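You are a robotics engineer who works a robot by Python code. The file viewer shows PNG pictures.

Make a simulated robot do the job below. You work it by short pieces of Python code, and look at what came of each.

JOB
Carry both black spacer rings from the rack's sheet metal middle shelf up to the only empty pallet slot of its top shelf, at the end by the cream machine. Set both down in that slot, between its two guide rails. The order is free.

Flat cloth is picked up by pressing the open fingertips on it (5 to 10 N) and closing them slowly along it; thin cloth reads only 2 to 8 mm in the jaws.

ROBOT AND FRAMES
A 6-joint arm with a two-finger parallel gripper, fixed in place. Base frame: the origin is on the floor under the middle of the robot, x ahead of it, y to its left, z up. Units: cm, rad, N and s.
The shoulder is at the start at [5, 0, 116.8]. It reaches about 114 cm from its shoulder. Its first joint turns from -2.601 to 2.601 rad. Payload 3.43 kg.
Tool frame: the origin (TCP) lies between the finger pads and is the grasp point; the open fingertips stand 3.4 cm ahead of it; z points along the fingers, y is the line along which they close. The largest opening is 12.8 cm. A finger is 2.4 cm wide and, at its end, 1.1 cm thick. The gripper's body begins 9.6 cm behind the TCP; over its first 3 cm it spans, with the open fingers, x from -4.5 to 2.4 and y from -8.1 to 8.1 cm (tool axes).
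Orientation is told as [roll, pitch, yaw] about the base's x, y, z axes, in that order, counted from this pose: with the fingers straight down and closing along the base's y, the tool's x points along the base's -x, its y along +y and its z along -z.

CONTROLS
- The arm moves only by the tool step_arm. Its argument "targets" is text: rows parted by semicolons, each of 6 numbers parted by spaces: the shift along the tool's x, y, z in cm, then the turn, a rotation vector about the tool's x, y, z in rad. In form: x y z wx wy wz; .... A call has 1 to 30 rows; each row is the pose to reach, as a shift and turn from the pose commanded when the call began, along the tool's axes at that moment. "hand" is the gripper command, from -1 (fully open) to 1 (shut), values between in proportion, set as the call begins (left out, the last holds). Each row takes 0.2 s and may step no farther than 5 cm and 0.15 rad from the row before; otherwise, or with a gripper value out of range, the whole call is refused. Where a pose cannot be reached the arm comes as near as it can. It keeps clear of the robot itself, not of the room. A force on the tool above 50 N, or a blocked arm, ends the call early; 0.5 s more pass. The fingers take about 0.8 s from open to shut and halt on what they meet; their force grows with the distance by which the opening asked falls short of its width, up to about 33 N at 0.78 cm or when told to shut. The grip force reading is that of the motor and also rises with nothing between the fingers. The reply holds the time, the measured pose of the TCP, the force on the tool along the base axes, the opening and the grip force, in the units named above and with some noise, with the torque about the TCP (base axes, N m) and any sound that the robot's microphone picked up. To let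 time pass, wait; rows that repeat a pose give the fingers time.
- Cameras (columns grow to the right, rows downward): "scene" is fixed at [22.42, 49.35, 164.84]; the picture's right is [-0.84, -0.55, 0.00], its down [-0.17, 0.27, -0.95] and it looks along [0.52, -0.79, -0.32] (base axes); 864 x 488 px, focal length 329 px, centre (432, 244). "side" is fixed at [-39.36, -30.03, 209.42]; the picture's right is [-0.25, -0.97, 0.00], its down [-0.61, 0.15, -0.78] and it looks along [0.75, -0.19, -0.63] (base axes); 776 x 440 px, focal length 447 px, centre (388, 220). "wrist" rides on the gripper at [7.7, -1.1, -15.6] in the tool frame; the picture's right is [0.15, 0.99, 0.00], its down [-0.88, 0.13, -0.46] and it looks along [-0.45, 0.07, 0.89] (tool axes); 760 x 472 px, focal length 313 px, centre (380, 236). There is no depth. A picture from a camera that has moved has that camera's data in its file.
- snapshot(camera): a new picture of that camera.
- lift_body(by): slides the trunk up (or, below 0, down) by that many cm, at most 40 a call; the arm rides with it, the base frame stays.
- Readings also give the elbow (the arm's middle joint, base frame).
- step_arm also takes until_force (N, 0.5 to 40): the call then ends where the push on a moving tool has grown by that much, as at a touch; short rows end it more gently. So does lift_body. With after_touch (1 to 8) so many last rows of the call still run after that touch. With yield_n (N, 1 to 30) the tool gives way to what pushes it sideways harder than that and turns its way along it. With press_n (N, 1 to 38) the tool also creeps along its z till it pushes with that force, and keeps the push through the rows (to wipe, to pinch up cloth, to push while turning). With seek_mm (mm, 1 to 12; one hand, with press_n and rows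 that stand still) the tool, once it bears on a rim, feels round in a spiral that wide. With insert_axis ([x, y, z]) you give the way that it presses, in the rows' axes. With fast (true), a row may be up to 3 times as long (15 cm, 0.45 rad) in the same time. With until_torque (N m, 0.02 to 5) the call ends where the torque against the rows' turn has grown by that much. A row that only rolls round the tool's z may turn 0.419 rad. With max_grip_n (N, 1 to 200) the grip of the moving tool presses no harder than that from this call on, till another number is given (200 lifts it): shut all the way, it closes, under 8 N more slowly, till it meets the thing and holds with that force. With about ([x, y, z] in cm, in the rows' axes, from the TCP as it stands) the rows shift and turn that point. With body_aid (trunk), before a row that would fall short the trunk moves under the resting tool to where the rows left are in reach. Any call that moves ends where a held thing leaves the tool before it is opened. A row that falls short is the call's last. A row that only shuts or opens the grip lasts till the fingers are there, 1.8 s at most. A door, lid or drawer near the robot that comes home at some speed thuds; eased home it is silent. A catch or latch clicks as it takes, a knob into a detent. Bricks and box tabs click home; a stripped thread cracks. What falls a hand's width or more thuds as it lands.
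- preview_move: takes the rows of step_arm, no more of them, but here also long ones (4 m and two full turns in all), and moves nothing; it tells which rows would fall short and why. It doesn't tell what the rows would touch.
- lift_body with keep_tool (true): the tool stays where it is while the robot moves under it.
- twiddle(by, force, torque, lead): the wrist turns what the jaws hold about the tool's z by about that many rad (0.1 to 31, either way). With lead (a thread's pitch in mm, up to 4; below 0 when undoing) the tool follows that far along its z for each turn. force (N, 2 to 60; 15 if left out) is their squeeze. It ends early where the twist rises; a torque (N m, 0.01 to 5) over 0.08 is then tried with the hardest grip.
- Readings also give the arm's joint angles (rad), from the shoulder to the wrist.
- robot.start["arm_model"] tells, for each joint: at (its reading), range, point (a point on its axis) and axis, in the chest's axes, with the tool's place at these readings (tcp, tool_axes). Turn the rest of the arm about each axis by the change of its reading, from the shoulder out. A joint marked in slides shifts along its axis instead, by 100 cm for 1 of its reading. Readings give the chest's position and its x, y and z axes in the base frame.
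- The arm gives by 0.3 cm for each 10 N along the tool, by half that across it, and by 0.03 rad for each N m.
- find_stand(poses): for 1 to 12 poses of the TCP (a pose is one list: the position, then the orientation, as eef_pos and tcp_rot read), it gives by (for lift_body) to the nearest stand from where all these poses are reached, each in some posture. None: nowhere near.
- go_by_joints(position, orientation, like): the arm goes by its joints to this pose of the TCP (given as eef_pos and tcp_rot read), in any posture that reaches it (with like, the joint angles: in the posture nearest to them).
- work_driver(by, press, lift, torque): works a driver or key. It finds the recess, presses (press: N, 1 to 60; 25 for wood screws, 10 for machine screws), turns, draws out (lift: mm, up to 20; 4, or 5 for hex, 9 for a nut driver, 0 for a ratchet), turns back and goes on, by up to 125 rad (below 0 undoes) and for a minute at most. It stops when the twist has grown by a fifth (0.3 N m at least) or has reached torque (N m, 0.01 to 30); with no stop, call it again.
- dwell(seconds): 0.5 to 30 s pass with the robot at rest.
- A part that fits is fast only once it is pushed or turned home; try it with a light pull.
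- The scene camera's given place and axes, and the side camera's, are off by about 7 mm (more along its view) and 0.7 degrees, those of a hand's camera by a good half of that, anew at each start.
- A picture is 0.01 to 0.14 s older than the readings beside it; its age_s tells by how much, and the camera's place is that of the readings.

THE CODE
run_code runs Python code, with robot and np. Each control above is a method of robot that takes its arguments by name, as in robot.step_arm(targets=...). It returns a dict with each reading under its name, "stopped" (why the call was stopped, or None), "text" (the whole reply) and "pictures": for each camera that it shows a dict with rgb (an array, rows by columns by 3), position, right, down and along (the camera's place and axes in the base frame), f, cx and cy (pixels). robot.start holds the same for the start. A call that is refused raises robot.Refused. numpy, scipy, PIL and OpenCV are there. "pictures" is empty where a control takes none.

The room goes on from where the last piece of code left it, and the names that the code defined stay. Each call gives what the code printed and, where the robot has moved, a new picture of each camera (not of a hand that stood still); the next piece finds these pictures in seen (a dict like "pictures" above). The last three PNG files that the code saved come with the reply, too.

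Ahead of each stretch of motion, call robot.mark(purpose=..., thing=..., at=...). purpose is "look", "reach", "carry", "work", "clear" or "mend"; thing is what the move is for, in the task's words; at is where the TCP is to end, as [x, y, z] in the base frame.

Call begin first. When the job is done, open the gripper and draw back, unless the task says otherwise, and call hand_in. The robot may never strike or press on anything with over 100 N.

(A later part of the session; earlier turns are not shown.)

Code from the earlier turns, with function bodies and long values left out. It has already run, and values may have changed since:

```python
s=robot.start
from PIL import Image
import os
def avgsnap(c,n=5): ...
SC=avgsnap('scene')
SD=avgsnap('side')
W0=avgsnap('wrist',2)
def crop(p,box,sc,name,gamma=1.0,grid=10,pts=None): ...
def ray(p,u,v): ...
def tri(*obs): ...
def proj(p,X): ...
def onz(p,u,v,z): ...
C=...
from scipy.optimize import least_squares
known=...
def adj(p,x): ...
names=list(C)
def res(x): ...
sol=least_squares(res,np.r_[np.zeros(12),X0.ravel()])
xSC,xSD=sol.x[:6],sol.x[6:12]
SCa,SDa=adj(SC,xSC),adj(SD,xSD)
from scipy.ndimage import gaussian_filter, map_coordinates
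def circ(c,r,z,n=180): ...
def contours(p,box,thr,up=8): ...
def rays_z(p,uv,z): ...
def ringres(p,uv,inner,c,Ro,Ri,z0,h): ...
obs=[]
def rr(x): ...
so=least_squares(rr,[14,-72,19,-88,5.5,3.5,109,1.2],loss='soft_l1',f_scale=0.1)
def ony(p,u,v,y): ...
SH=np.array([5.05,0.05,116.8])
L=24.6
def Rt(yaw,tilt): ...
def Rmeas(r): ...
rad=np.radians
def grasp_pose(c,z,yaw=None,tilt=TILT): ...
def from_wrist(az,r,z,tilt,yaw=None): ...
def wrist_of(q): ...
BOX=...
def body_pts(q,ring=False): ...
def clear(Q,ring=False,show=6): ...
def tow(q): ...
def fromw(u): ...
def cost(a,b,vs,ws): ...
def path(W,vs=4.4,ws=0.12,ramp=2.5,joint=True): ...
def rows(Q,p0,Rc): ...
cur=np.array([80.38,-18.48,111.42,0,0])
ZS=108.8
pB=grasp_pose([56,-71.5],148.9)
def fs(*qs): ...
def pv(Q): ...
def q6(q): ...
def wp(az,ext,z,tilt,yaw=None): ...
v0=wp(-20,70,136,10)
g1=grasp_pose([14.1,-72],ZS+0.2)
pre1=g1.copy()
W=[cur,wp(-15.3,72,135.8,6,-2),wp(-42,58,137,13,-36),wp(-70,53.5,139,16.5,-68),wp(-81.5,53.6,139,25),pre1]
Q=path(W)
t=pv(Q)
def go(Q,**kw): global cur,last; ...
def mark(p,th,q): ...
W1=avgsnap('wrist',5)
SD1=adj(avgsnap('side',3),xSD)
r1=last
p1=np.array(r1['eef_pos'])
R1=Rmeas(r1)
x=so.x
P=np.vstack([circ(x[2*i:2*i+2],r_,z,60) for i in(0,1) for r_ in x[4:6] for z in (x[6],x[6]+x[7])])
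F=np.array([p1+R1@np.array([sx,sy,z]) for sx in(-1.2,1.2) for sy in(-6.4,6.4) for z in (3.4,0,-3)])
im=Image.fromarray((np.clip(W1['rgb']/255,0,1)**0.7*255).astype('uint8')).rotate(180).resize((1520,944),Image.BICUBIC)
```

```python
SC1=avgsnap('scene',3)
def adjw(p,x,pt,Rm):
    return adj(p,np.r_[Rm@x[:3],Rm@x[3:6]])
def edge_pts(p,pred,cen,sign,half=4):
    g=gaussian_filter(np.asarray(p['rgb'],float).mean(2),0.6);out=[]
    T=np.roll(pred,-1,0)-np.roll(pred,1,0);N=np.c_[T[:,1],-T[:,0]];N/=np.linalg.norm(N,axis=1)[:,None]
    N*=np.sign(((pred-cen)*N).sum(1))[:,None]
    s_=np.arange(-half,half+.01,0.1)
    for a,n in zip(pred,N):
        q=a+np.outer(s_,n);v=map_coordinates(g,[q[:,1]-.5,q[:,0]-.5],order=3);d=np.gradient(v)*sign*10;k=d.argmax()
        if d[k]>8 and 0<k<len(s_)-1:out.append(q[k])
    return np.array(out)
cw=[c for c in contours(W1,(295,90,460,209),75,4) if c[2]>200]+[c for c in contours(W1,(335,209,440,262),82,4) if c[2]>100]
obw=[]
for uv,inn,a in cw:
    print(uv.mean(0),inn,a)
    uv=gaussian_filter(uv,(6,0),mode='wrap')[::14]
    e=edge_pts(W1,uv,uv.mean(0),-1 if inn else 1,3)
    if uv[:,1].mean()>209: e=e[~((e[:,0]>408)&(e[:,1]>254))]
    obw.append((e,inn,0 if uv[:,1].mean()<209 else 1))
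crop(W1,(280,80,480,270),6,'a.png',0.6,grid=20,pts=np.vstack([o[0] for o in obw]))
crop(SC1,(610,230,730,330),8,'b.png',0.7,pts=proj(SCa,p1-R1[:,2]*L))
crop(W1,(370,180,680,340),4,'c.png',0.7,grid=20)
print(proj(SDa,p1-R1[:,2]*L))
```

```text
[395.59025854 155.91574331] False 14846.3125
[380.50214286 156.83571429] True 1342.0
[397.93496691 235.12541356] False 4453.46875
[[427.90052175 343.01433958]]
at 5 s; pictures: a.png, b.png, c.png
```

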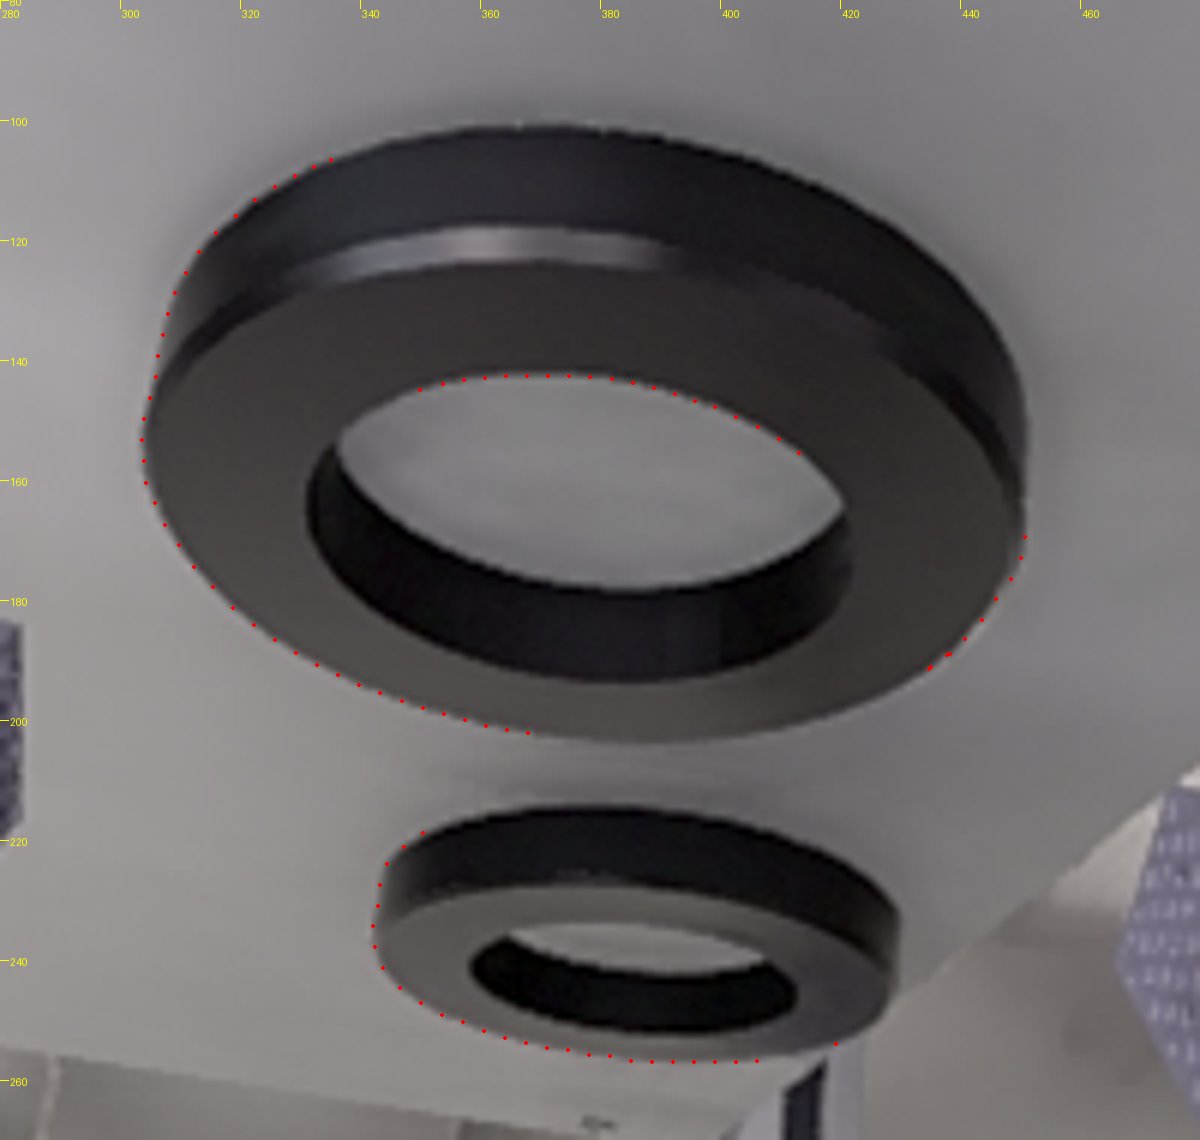

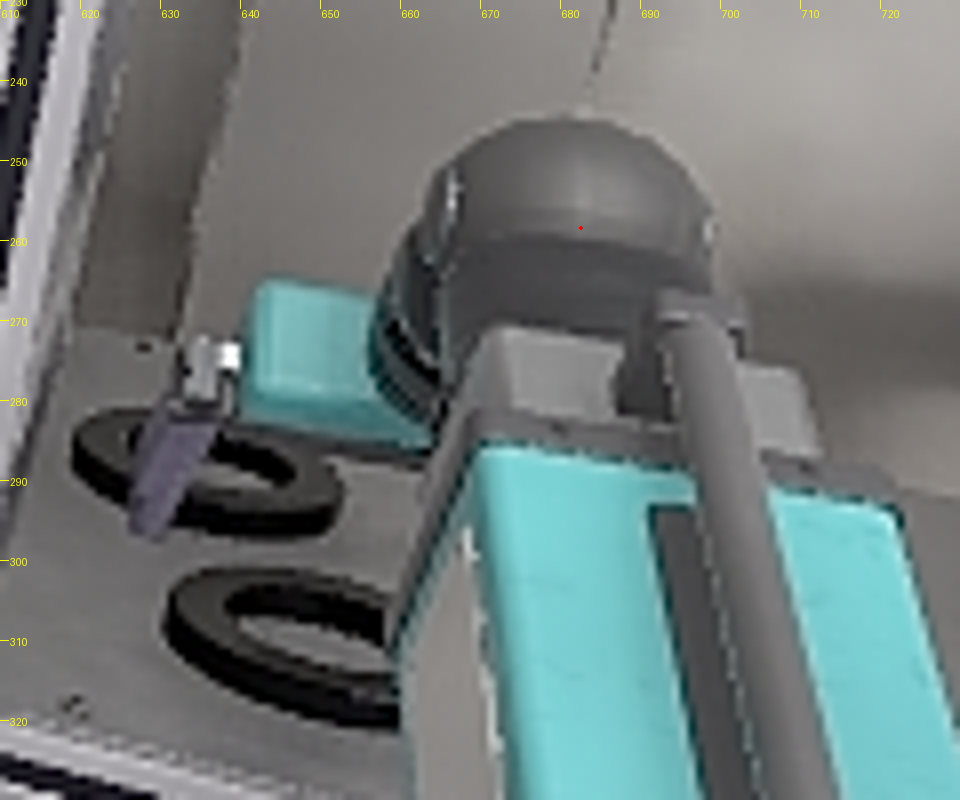

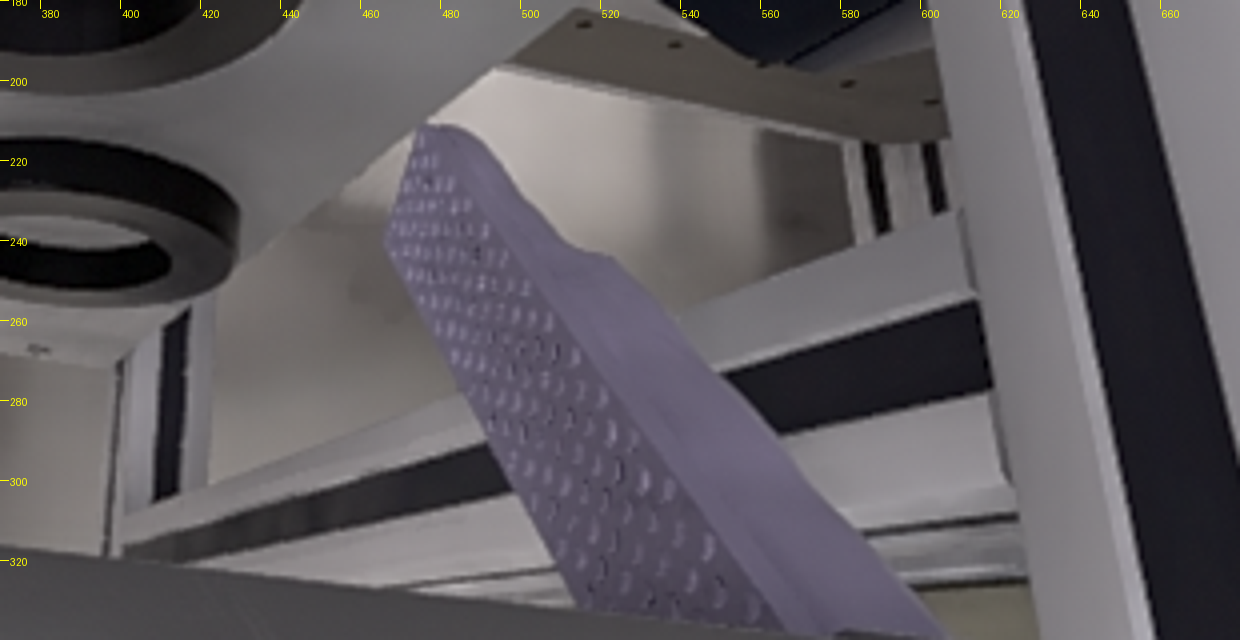

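```python
cv_=lambda l:np.array(l)/6+[280,80]
o1=cv_([(540,125),(700,140),(850,192),(960,280),(1020,390),(165,320),(235,210),(330,160),(430,135),(1027,450)])
t1=cv_([(985,620),(880,702),(760,736),(650,742),(528,733),(380,693),(260,630)])
it1=cv_([(540,375),(420,390),(360,420),(690,398),(800,453),(830,485),(306,500),(340,575),(450,650),(610,683),(760,655),(830,605),(852,550)])
ib1=cv_([(360,485),(450,552),(560,585),(640,590),(760,568),(820,535)])
o2=cv_([(590,806),(480,815),(423,833),(380,885),(900,930),(860,880),(780,838),(690,813)])
t2=cv_([(483,1030),(570,1053),(680,1062),(757,1060),(836,1043)])
it2=cv_([(470,965),(510,933),(610,922),(720,942),(797,995),(760,1026),(670,1035),(560,1020),(490,992)])
ib2=cv_([(560,958),(670,975),(740,968)])
p0=np.array(s['eef_pos']);Rs=Rmeas(s)
known2=known+[(p1-R1[:,2]*L,(680.8,259.3),(427.3,341.6)),(p1+R1@[1.1,6.9,3.4],(628.5,297.3),None),(p1+R1@[0,-6.9,3.4],None,(511.5,396))]
tipsuv=[((1,-1),(283.5,184)),((-1,-1),(283.7,216.5)),((1,1),(474.3,211.5)),((-1,1),(466,240.5))]
def res2(x,dbg=False):
    a=adj(SC,x[:6]);b=adj(SD,x[6:12]);w=adjw(W1,x[12:18],p1,R1);w0=adjw(W0,x[12:18],p0,Rs)
    g=x[18:28];X=x[28:].reshape(-1,3);r=[]
    r+=list(x[:3]/0.6)+list(x[3:6]/0.009)+list(x[6:9]/0.6)+list(x[9:12]/0.009)+list(x[12:15]/0.35)+list(x[15:18]/0.005)
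    for k,P in zip(names,X): r+=list((proj(a,P)[0]-C[k][0])/0.7)+list((proj(b,P)[0]-C[k][1])/0.7)
    for P,u,v in known2:
        if u: r+=list((proj(a,P)[0]-u)/0.7)
        if v: r+=list((proj(b,P)[0]-v)/0.7)
    D=dict(zip(names,X))
    r+=list((proj(w0,D['wscrew'])[0]-(336.2,148))/1)+list((proj(w0,D['nicheBR'])[0]-(346,170))/3)+list((proj(w,D['screw'])[0]-(560.2,87.5))/1)
    zs=[D[k][2] for k in('cap1 TL','cap1 TR','cap2 TL','cap2 TR')];r+=list((zs-np.mean(zs))/0.05)
    rt=np.concatenate([proj(w,p1+R1@[sx*g[8],sy*6.4,3.4])[0]-uv for (sx,sy),uv in tipsuv]);r+=list(rt/1.0)+[(g[8]-1.15)/0.1]
    r+=list(np.concatenate([ringres(a if p is SCa else b,uv,inn,g[2*i:2*i+2],g[4],g[5],g[6],g[7]) for p,uv,inn,i in obs])/0.8)
    rw=[]
    for i,(o,t,it,ib) in enumerate([(o1,t1,it1,ib1),(o2,t2,it2,ib2)]):
        c=g[2*i:2*i+2];k=1+1.5*i
        rw+=list(ringres(w,o,False,c,g[4],g[5],g[6],g[7])/k)
        for uv,z,R_ in((t,g[6]+g[7],g[4]-g[9]),(it,g[6]+g[7],g[5]),(ib,g[6],g[5])): rw+=list((np.linalg.norm(rays_z(w,uv,z)-c,axis=1)-R_)/k)
    r+=list(np.array(rw)/0.06)
    if dbg:print('tips',rt.round(1),'ring rms',np.std(rw))
    return np.array(r)
s2=least_squares(res2,np.r_[xSC,xSD,np.zeros(6),so.x,1.15,0.2,sol.x[12:]])
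x=s2.x;res2(x,True);print(s2.cost,x[:18].round(4));G=x[18:28];print(G.round(2))
cov=np.linalg.inv(s2.jac.T@s2.jac);print(np.sqrt(np.diag(cov))[18:28].round(2))
xSC2,xSD2,xW=x[:6],x[6:12],x[12:18]
for k,P in zip(names,x[28:].reshape(-1,3)):print(k,P.round(1))
W1a=adjw(W1,xW,p1,R1);SCb=adj(SC,xSC2);SDb=adj(SD,xSD2)
print('shelf edge',[onz(W1a,u,v,G[6]).round(1) for u,v in[(646.5,78),(494,197),(399,271)]])
def onx(p,u,v,x_):
    o,d=ray(p,u,v);return (o+d*(x_-o[0])/d[0]).round(1)
xe=onz(W1a,646.5,78,G[6])[0]
print('side beam',[onx(W1a,u,v,xe) for u,v in[(609,232),(624,308),(401,309),(625,324)]])
```

```text
tips [-0.1  0.2 -0.6 -0.4  0.1 -0.3 -0.7  0.2] ring rms 0.03380306203564473
38.25936916957445 [-0.0269  0.8369  0.3725 -0.0051  0.0096 -0.0041  0.1527 -0.1867  0.1227 -0.0028 -0.0046 -0.0029  0.4232 -0.0038 -0.5992 -0.0003  0.0028 -0.001 ]
[ 13.64 -72.04  18.47 -88.27   5.63   3.52 108.92   1.53   1.14   0.11]
[0.04 0.13 0.09 0.22 0.04 0.02 0.09 0.02 0.03 0.04]
cap1 TL [ 74.3 -60.  152.7]
cap1 TR [ 70.7 -60.  152.7]
cap1 BL [ 74.1 -59.9 148.4]
cap2 TL [ 29.8 -60.1 152.7]
cap2 TR [ 26.1 -60.1 152.7]
cap2 BL [ 29.5 -60.1 148.4]
cap2 BR [ 25.8 -60.  148.8]
rail tip [ 33.1 -61.3 152.7]
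pin [  68.5 -103.   154.1]
blk TL [ 13.  -59.  157.9]
stud1 [ 50.3 -55.5 122.5]
railscrew2 [ 69.9 -81.9 150.6]
railscrew3 [ 69.9 -98.  150.6]
screw [ 21.7 -62.3 108.9]
warn [ 82.8 -73.1 157. ]
knob [ 82.8 -34.4 137.4]
lock [ 82.8  11.3 168.3]
stud [  5.4 -55.4 154.8]
wscrew [ 83.  -24.9  78.4]
nicheTR [ 82.5 -22.1 151.9]
nicheBR [ 83.  -22.2  90.4]
shelf edge [array([ 25.3, -60.4, 108.9]), array([ 25.4, -74.5, 108.9]), array([  25.5, -106.1,  108.9])]
side beam [array([ 25.3, -63.9, 116.3]), array([ 25.3, -63.8, 120.3]), array([  25.3, -102.2,  116.3]), array([ 25.3, -63.9, 121.1])]
at 5 s; pictures: none, as the robot has not moved
```

```python
ZS=108.92;c1=G[0:2].copy();c2=G[2:4].copy()
BOX.update({'post':(25.4,29.8,-64,-60,0,148.5),'mid':(-70,25.5,-108,-60,104.5,ZS),'side':(25.4,29.8,-104,-64,116.2,120.4),'P4':(28.5,70,-104,-59,116,126),'railA':(22.5,33.1,-108,-60,148.5,152.8),'railB':(66.8,74.5,-108,-60,148.5,152.8),'top':(-70,74.5,-108,-60,144.5,148.9)})
g1=grasp_pose(c1,ZS+0.18)
Q=path([cur,g1+[-0.04,0.3,2.2,0,0],g1],vs=1.0,ramp=1.5,joint=False)
clear(Q);print(pv(Q))
mark('reach','near black spacer ring',g1)
r=go(Q,until_force=5)
```

```text
[(('mid', 'finger'), (0.1, 6)), (('side', 'finger'), (3.7, 0)), (('post', 'finger'), (4.2, 0)), (('post', 'body'), (4.2, 0)), (('side', 'body'), (4.7, 6)), (('P4', 'finger'), (6.8, 0))]
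rows 7 boom 55.2 56.2
every row is in reach
time_s: 8.0
eef_pos: [13.51, -70.56, 112.21]
tcp_rot: [0.004, -0.75, -1.449]
force: [-0.5, -0.1, 0.4]
moment: [-0.01, -0.01, 0.0]
finger_gap: 12.81
gripper_force: 0.0
joint angles: [1.452, 1.815, 0.0, 0.04, 0.005, -1.066, -0.005]
elbow: [10.38, -44.65, 127.96]
joints allow a turn about the tool's z of: [2.967, -2.967]
trunk travel left (down, up): [-64.3, 6.7]
chest position: [0.03, 0.1, 116.79]
chest axes: [[1.0, 0.0, 0.0002], [0.0, 1.0, 0.0], [-0.0002, 0.0, 1.0]]
aim [ 13.462 -70.532 112.337  -1.452   0.75 ] stopped: None
at 8 s; pictures: scene, wrist, side
```

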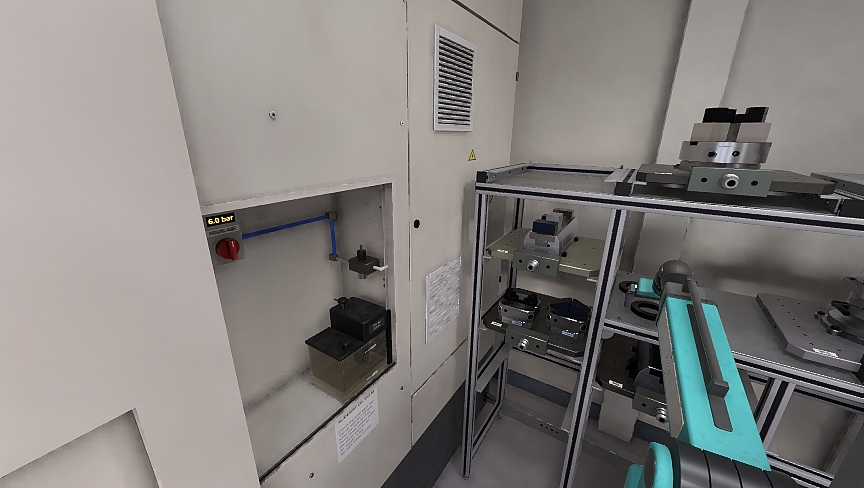

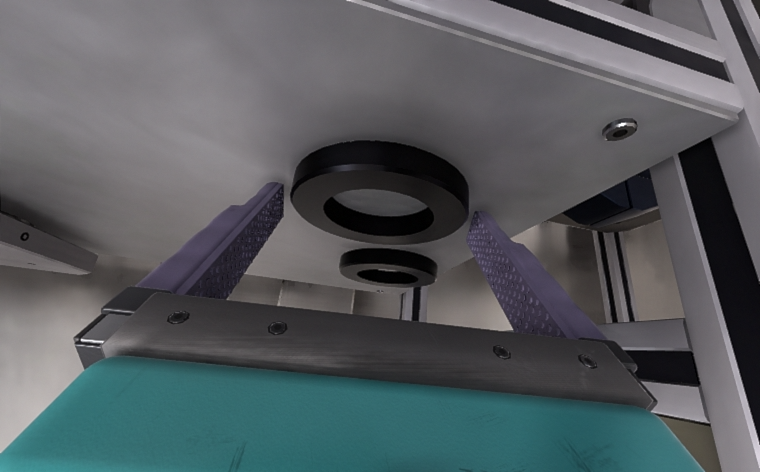

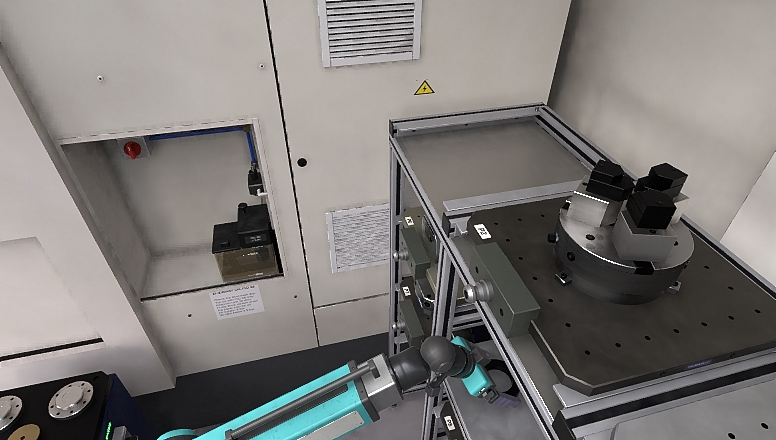

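```python
r2=last;p2=np.array(r2['eef_pos']);R2=Rmeas(r2)
W2=adjw(avgsnap('wrist',4),xW,p2,R2)
P=np.vstack([circ(G[2*i:2*i+2],r_,z,60) for i in(0,1) for r_ in G[4:6] for z in (G[6],G[6]+G[7])])
yv=R2[:,1]
D=np.array([np.r_[c1,z]+sg*G[4]*yv for sg in(-1,1) for z in np.linspace(G[6],G[6]+G[7],10)])
crop(W2,(250,120,520,300),5,'a.png',0.6,grid=20,pts=proj(W2,np.vstack([P,D])))
# plan of the carry with the trunk 6 cm up
SH[2]=122.8
up=g1+[0,0,6,0,0]
pB=grasp_pose([57,-73.5],148.95+0.1,yaw=rad(-58))
W=[up,wp(-82.5,53.6,143,24),wp(-71,53.6,145,14.5),wp(-55,59,157,25.5),wp(-48,73,173,37),pB+[-2,9,4.5,0.06,0],pB+[0,0,3,0,0]]
Q=path(W,vs=4.0,ws=0.1);clear(Q,True,10);print(np.round([q6(q) for q in Q],2));print(np.round([np.arcsin(tow(q)[2]/tow(q)[1]) for q in Q],2));print(np.array(Q).round(2))
SH[2]=116.8
```

```text
[(('top', 'ring'), (2.0, 19)), (('top', 'finger'), (2.5, 19)), (('railB', 'finger'), (2.7, 25)), (('post', 'ring'), (3.0, 6)), (('P4', 'ring'), (3.4, 8)), (('side', 'finger'), (3.9, 0)), (('post', 'finger'), (3.9, 4)), (('P4', 'finger'), (4.2, 10)), (('railB', 'ring'), (4.3, 25)), (('post', 'body'), (4.4, 4))]
rows 26 boom 53.6 87.8
[1.11 1.21 1.35 1.49 1.6  1.67 1.72 1.75 1.76 1.76 1.76 1.75 1.74 1.75 1.75 1.75 1.75 1.73 1.68 1.63 1.57 1.53 1.5  1.47 1.44 1.43]
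[0.26 0.29 0.33 0.37 0.4  0.41 0.42 0.43 0.47 0.5  0.54 0.57 0.61 0.65 0.69 0.72 0.75 0.76 0.76 0.74 0.72 0.7  0.68 0.65 0.62 0.61]
[[ 13.35 -69.57 118.5   -1.45   0.72]
 [ 13.12 -67.23 118.92  -1.45   0.65]
 [ 12.88 -63.72 119.63  -1.45   0.55]
 [ 12.79 -60.27 120.33  -1.44   0.46]
 [ 14.04 -57.44 120.6   -1.42   0.36]
 [ 17.26 -55.2  120.57  -1.35   0.3 ]
 [ 20.61 -53.19 120.74  -1.29   0.26]
 [ 23.99 -51.42 121.59  -1.22   0.25]
 [ 27.27 -50.35 123.42  -1.16   0.28]
 [ 30.35 -49.66 125.73  -1.1    0.31]
 [ 33.23 -49.1  128.33  -1.05   0.35]
 [ 35.89 -48.59 131.16  -1.01   0.39]
 [ 38.3  -48.09 134.21  -0.97   0.44]
 [ 40.35 -47.67 137.52  -0.93   0.48]
 [ 42.2  -47.38 140.96  -0.91   0.51]
 [ 44.   -47.26 144.44  -0.88   0.54]
 [ 45.87 -47.46 147.88  -0.86   0.57]
 [ 47.98 -48.3  151.06  -0.84   0.61]
 [ 50.39 -50.3  153.33  -0.84   0.65]
 [ 52.22 -53.46 154.7   -0.85   0.68]
 [ 53.19 -57.08 155.84  -0.89   0.72]
 [ 53.79 -60.87 156.61  -0.93   0.74]
 [ 54.52 -64.71 156.73  -0.96   0.75]
 [ 55.38 -68.49 156.19  -0.99   0.75]
 [ 55.96 -71.1  155.58  -1.01   0.75]
 [ 56.2  -72.22 155.29  -1.01   0.75]]
at 8 s; pictures: a.png
```

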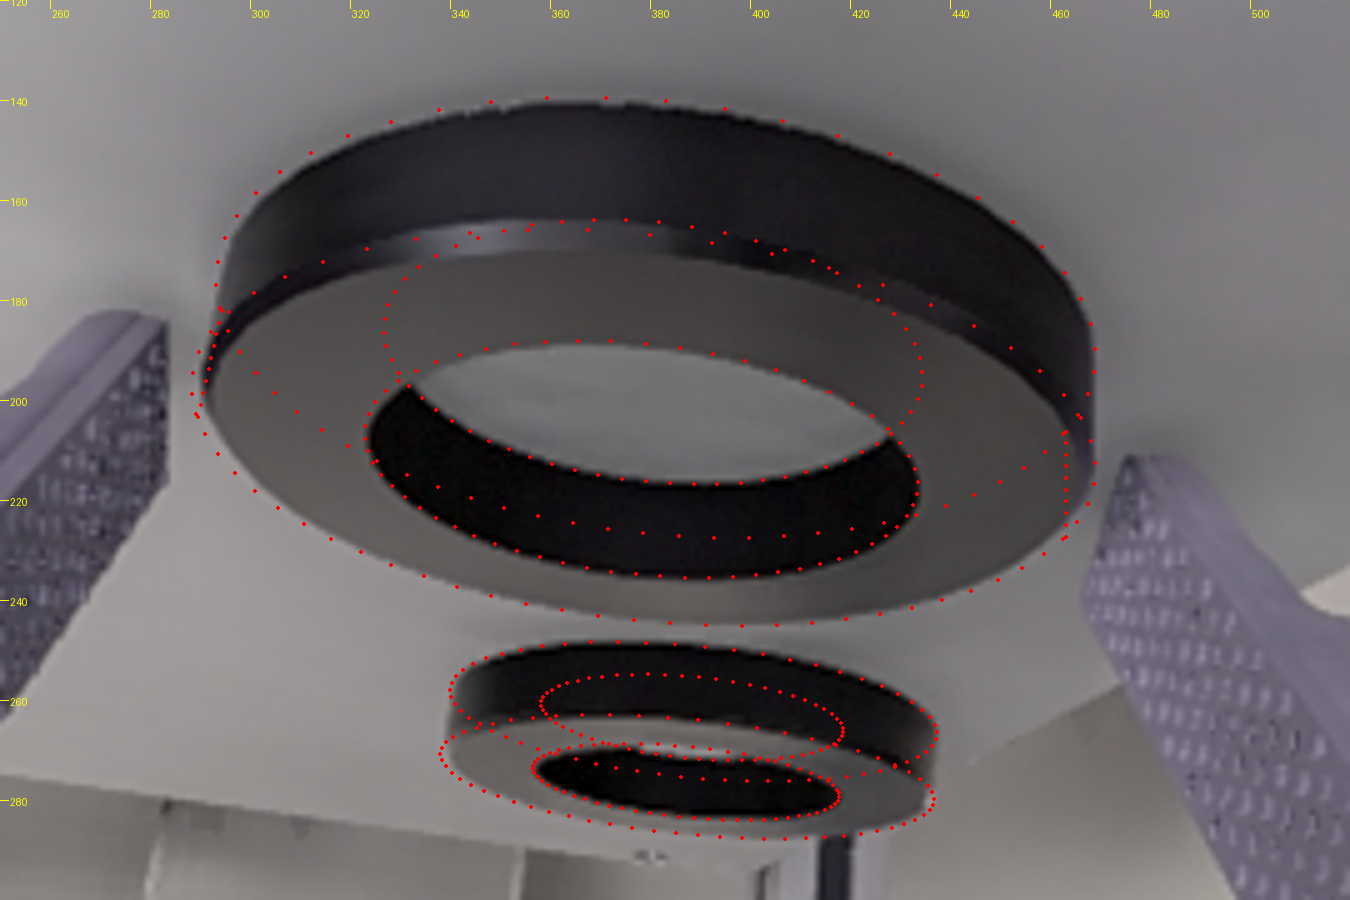

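```python
r=go([cur],hand=1)
if 10.5<r['finger_gap']<11.6:
    mark('carry','near black spacer ring',pB)
    r=robot.lift_body(by=6);last=r;print(r['text'])
    cur=cur+[0,0,6,0,0];SH[2]=r['chest position'][2]
```

```text
time_s: 9.1
eef_pos: [13.53, -70.54, 112.19]
tcp_rot: [0.002, -0.749, -1.456]
force: [-2.6, 0.0, 0.4]
mean force: [-1.07, -0.24, 0.28]
moment: [0.04, 0.01, 0.02]
finger_gap: 11.47
gripper_force: 33.1
joint angles: [1.449, 1.813, 0.0, 0.04, -0.005, -1.065, 0.009]
elbow: [10.5, -44.32, 127.87]
joints allow a turn about the tool's z of: [2.967, -2.967]
trunk travel left (down, up): [-64.3, 6.7]
chest position: [0.01, 0.1, 116.79]
chest axes: [[1.0, 0.0, 0.0004], [0.0, 1.0, 0.0], [-0.0004, 0.0, 1.0]]
aim [ 13.462 -70.532 112.337  -1.452   0.75 ] stopped: None
time_s: 10.5
eef_pos: [13.55, -70.66, 118.25]
tcp_rot: [0.001, -0.746, -1.458]
force: [-0.6, -0.1, -7.3]
moment: [0.1, 0.05, -0.02]
finger_gap: 11.47
gripper_force: 32.8
joint angles: [1.449, 1.819, 0.0, 0.042, -0.003, -1.073, 0.007]
elbow: [10.1, -44.71, 134.35]
trunk travel left (down, up): [-70.3, 0.7]
chest position: [0.03, -0.11, 122.56]
chest axes: [[1.0, 0.0, 0.0001], [0.0, 1.0, 0.0005], [-0.0001, -0.0005, 1.0]]
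at 10 s; pictures: scene, wrist, side
```

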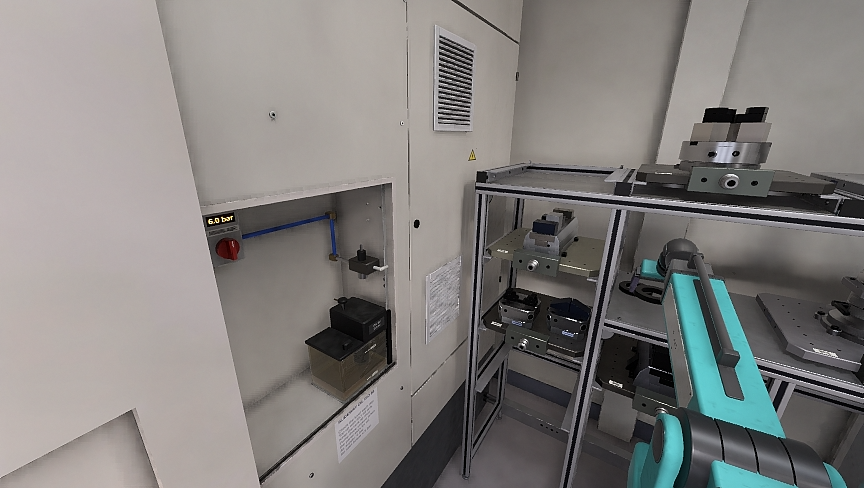

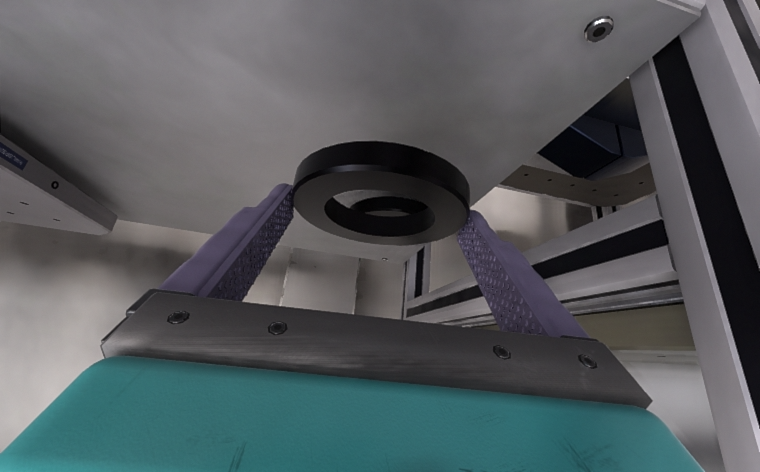

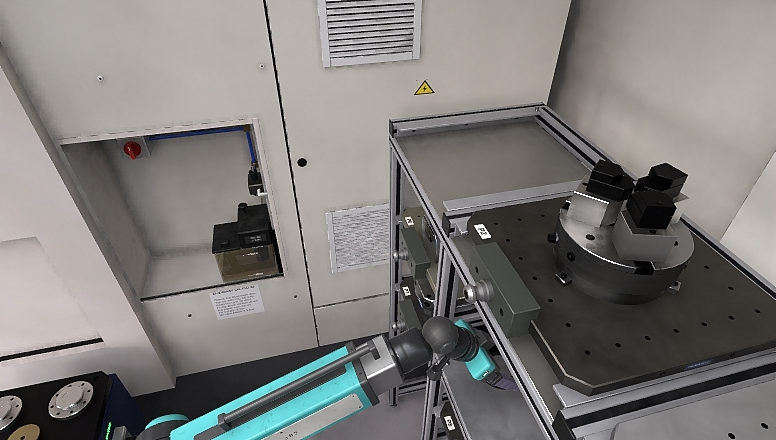

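```python
SH[1]=-0.1
W=[cur,wp(-83,53.5,143,24),wp(-72,53.4,145,14.8),wp(-55,57.5,156.5,26),wp(-45,73.5,174.5,37),pB+[-1.7,11,5.5,0.08,0],pB+[0,0,2.5,0,0]]
Q=path(W,vs=3.8,ws=0.1);clear(Q[:-4],True,6);clear(Q,True,3);print(np.round([q6(q) for q in Q],2));print(max(np.arcsin(tow(q)[2]/tow(q)[1]) for q in Q))
t=pv(Q);print(t)
if t.startswith('every') and len(Q)<=30:
    r=go(Q)
```

```text
[(('post', 'ring'), (3.3, 7)), (('P4', 'ring'), (3.4, 8)), (('side', 'finger'), (3.9, 0)), (('post', 'finger'), (4.2, 5)), (('top', 'ring'), (4.2, 21)), (('post', 'body'), (4.5, 1))]
rows 25 boom 53.4 82.0
[(('top', 'ring'), (2.4, 28)), (('top', 'finger'), (2.6, 28)), (('railB', 'finger'), (2.6, 28))]
rows 29 boom 53.4 87.5
[1.11 1.21 1.35 1.49 1.61 1.67 1.72 1.75 1.76 1.76 1.76 1.75 1.75 1.75 1.76 1.77 1.78 1.78 1.77 1.75 1.7  1.65 1.6  1.56 1.53 1.5  1.47 1.44 1.43]
0.7951661856221092
every row is in reach
time_s: 16.9
eef_pos: [56.17, -72.23, 154.9]
tcp_rot: [0.004, -0.752, -1.015]
force: [0.2, -0.2, -0.4]
moment: [-0.03, -0.01, 0.01]
finger_gap: 6.46
gripper_force: 0.0
joint angles: [0.941, 2.182, 0.0, 0.356, -0.049, -1.431, 0.063]
elbow: [42.53, -51.44, 167.2]
joints allow a turn about the tool's z of: [2.793, -2.967]
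trunk travel left (down, up): [-70.1, 0.9]
chest position: [-0.05, 0.03, 122.53]
chest axes: [[1.0, 0.0, 0.0003], [0.0, 1.0, -0.0002], [-0.0003, 0.0002, 1.0]]
stopped in row 29: the held thing left the tool; the commanded pose is now the measured one
aim [ 56.198 -72.216 154.787  -1.012   0.75 ] stopped: stopped in row 29: the held thing left the tool; the commanded pose is now the measured one
at 17 s; pictures: scene, wrist, side
```

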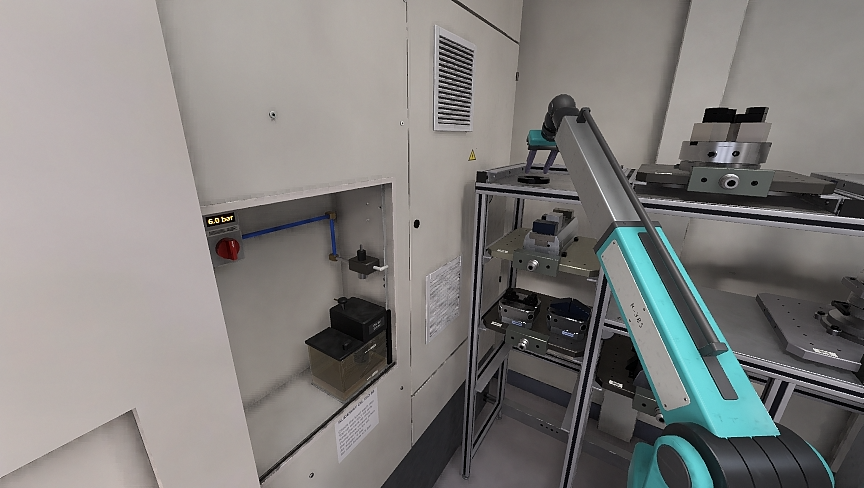

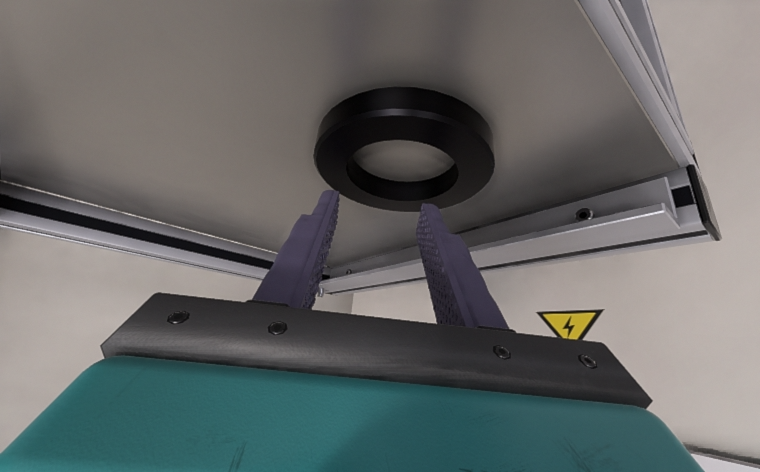

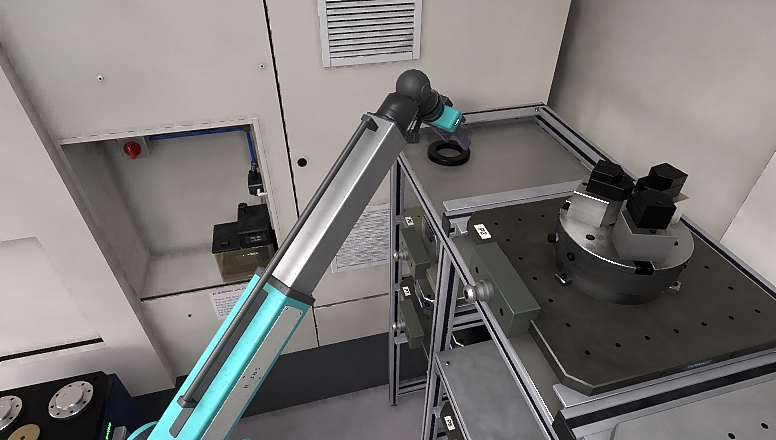

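```python
r3=last;p3=np.array(r3['eef_pos']);R3=Rmeas(r3)
W3=adjw(avgsnap('wrist',4),xW,p3,R3);SD3=adj(avgsnap('side',3),xSD2);SC3=adj(avgsnap('scene',3),xSC2)
print(tri((W3,402.5,167),(SD3,449,152),(SC3,534,178.5)))
c3=tri((W3,402.5,167),(SD3,449,152),(SC3,534,178.5))[0]
P=np.vstack([circ(c3,r_,z,60) for r_ in G[4:6] for z in (c3[2],c3[2]-G[7])])
crop(W3,(290,70,520,250),5,'a.png',0.5,grid=20,pts=proj(W3,P))
crop(SD3,(385,90,525,220),7,'b.png',0.7,pts=proj(SD3,P[::3]))
crop(SC3,(470,120,620,210),7,'c.png',0.7)
```

```text
(array([ 56.95, -71.73, 150.1 ]), [0.11, 0.07, 0.08])
at 17 s; pictures: a.png, b.png, c.png
```

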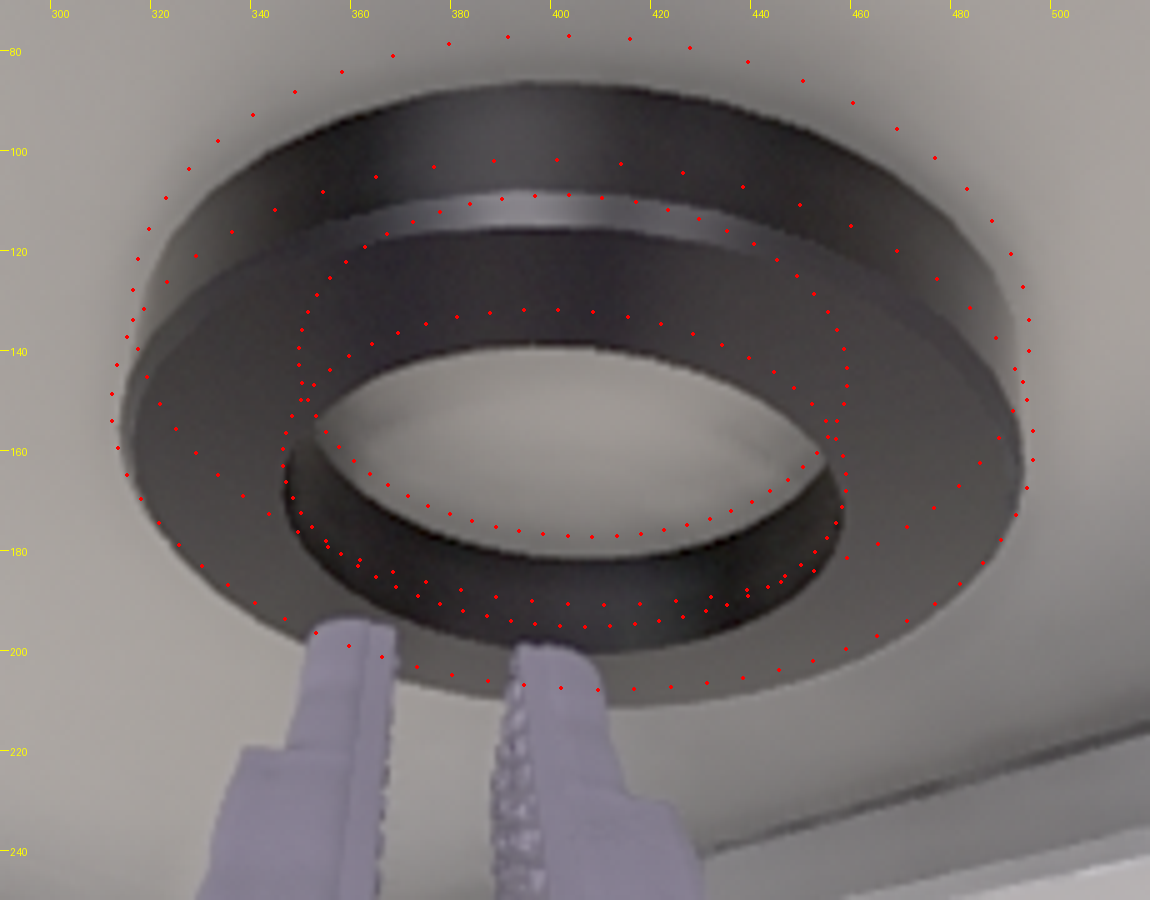

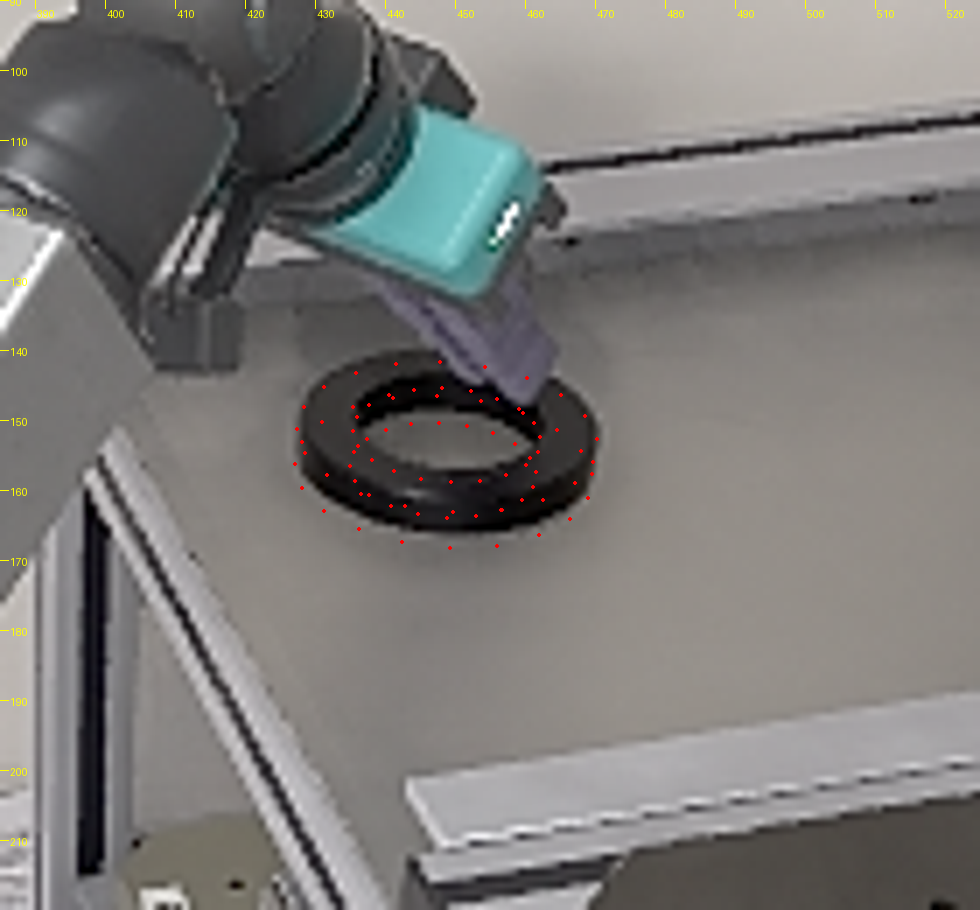

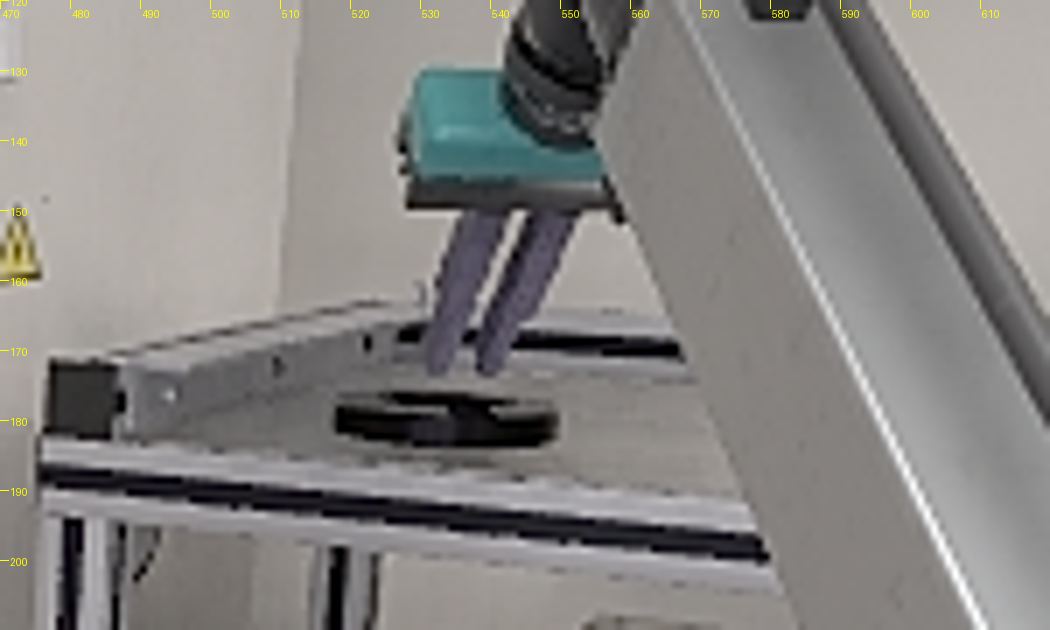

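```python
sn=robot.snapshot(camera='wrist');print(sn['text'])
crop(sn['pictures']['wrist'],(320,180,460,330),7,'a.png',0.6,grid=10)
print(sorted(os.listdir('pics')))
```

```text
taken
['000_scene.json', '000_scene.png', '000_side.json', '000_side.png', '000_wrist.json', '000_wrist.png', '001_scene.json', '001_scene.png', '001_side.json', '001_side.png', '001_wrist.json', '001_wrist.png', '002_scene.json', '002_scene.png', '003_scene.json', '003_scene.png', '004_scene.json', '004_scene.png', '005_scene.json', '005_scene.png', '006_scene.json', '006_scene.png', '007_side.json', '007_side.png', '008_side.json', '008_side.png', '009_side.json', '009_side.png', '010_side.json', '010_side.png', '011_side.json', '011_side.png', '012_wrist.json', '012_wrist.png', '013_wrist.json', '013_wrist.png', '016_scene.json', '016_scene.png', '016_side.json', '016_side.png', '016_wrist.json', '016_wrist.png', '032_scene.json', '032_scene.png', '032_side.json', '032_side.png', '032_wrist.json', '032_wrist.png', '049_scene.json', '049_scene.png', '049_side.json', '049_side.png', '049_wrist.json', '049_wrist.png', '052_scene.json', '052_scene.png', '052_side.json', '052_side.png', '052_wrist.json', '052_wrist.png', '053_wrist.json', '053_wrist.png', '054_wrist.json', '054_wrist.png', '055_wrist.json', '055_wrist.png', '056_wrist.json', '056_wrist.png', '057_wrist.json', '057_wrist.png', '058_side.json', '058_side.png', '059_side.json', '059_side.png', '060_side.json', '060_side.png', '061_scene.json', '061_scene.png', '062_scene.json', '062_scene.png', '063_scene.json', '063_scene.png', '066_scene.json', '066_scene.png', '066_side.json', '066_side.png', '066_wrist.json', '066_wrist.png', '067_wrist.json', '067_wrist.png', '068_wrist.json', '068_wrist.png', '069_wrist.json', '069_wrist.png',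 '070_wrist.json', '070_wrist.png', '073_scene.json', '073_scene.png', '073_side.json', '073_side.png', '073_wrist.json', '073_wrist.png', '076_scene.json', '076_scene.png', '076_side.json', '076_side.png', '076_wrist.json', '076_wrist.png', '077_wrist.json', '077_wrist.png', '078_wrist.json', '078_wrist.png', '079_wrist.json', '079_wrist.png', '080_wrist.json', '080_wrist.png', '081_side.json', '081_side.png', '082_side.json', '082_side.png', '083_side.json', '083_side.png', '084_scene.json', '084_scene.png', '085_scene.json', '085_scene.png', '086_scene.json', '086_scene.png', '087_wrist.json', '087_wrist.png']
at 17 s; pictures: a.png
```

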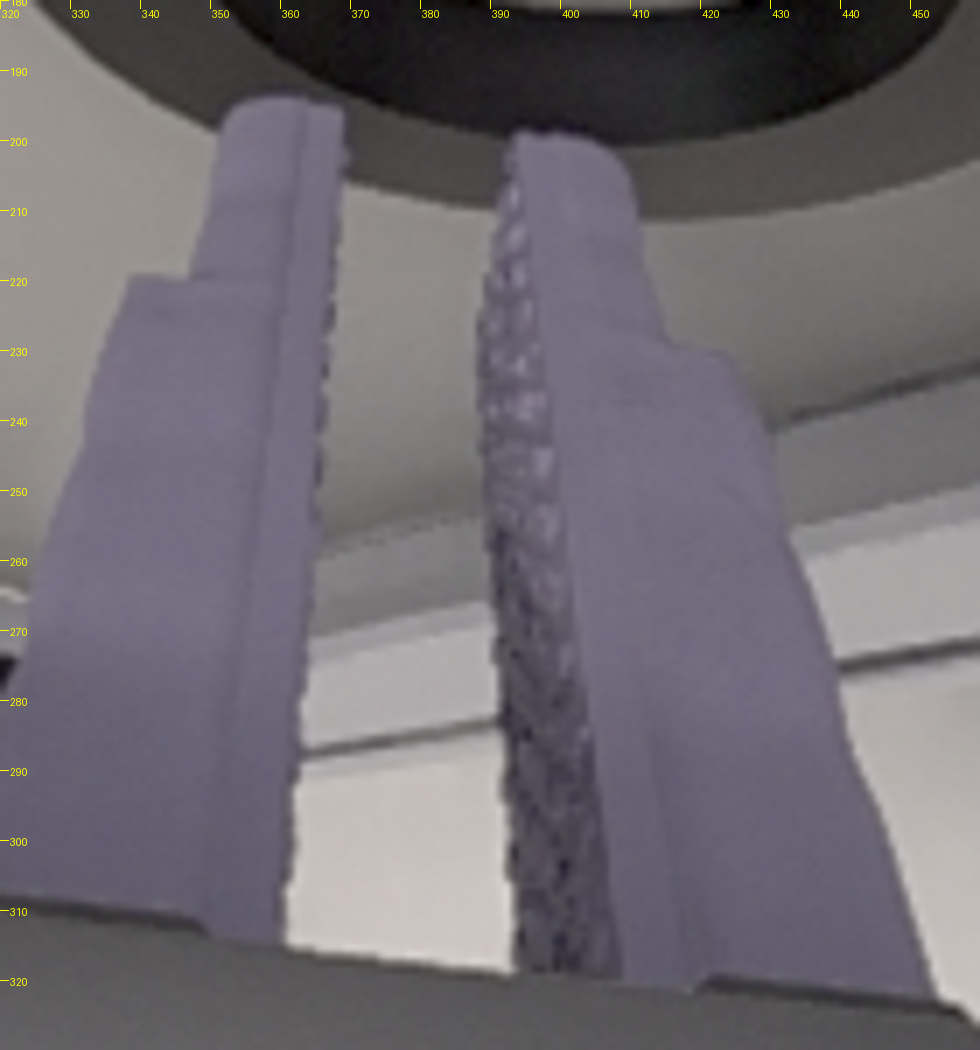

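```python
import json
print(sn.keys());print(open('pics/073_wrist.json').read())
Wh={'rgb':np.asarray(Image.open('pics/073_wrist.png').convert('RGB'))}
crop(Wh,(255,150,345,240),11,'a.png',0.5,grid=10)
crop(Wh,(420,170,510,260),11,'b.png',0.5,grid=10)
crop(Wh,(250,120,520,300),5,'c.png',0.6,grid=20,pts=proj(W2,np.vstack([circ(c1,r_,z,60) for r_ in G[4:6] for z in (G[6],G[6]+G[7])])))
```

```text
dict_keys(['stopped', 'text', 'taken', 'pictures'])
{"position": [10.62, -54.69, 124.47], "right": [0.9706, 0.2202, -0.0971], "down": [0.1662, -0.3216, 0.9322], "along": [0.174, -0.9209, -0.3487], "f": 312.7, "cx": 380.0, "cy": 236.0, "age_s": 0.054}
at 17 s; pictures: a.png, b.png, c.png
```

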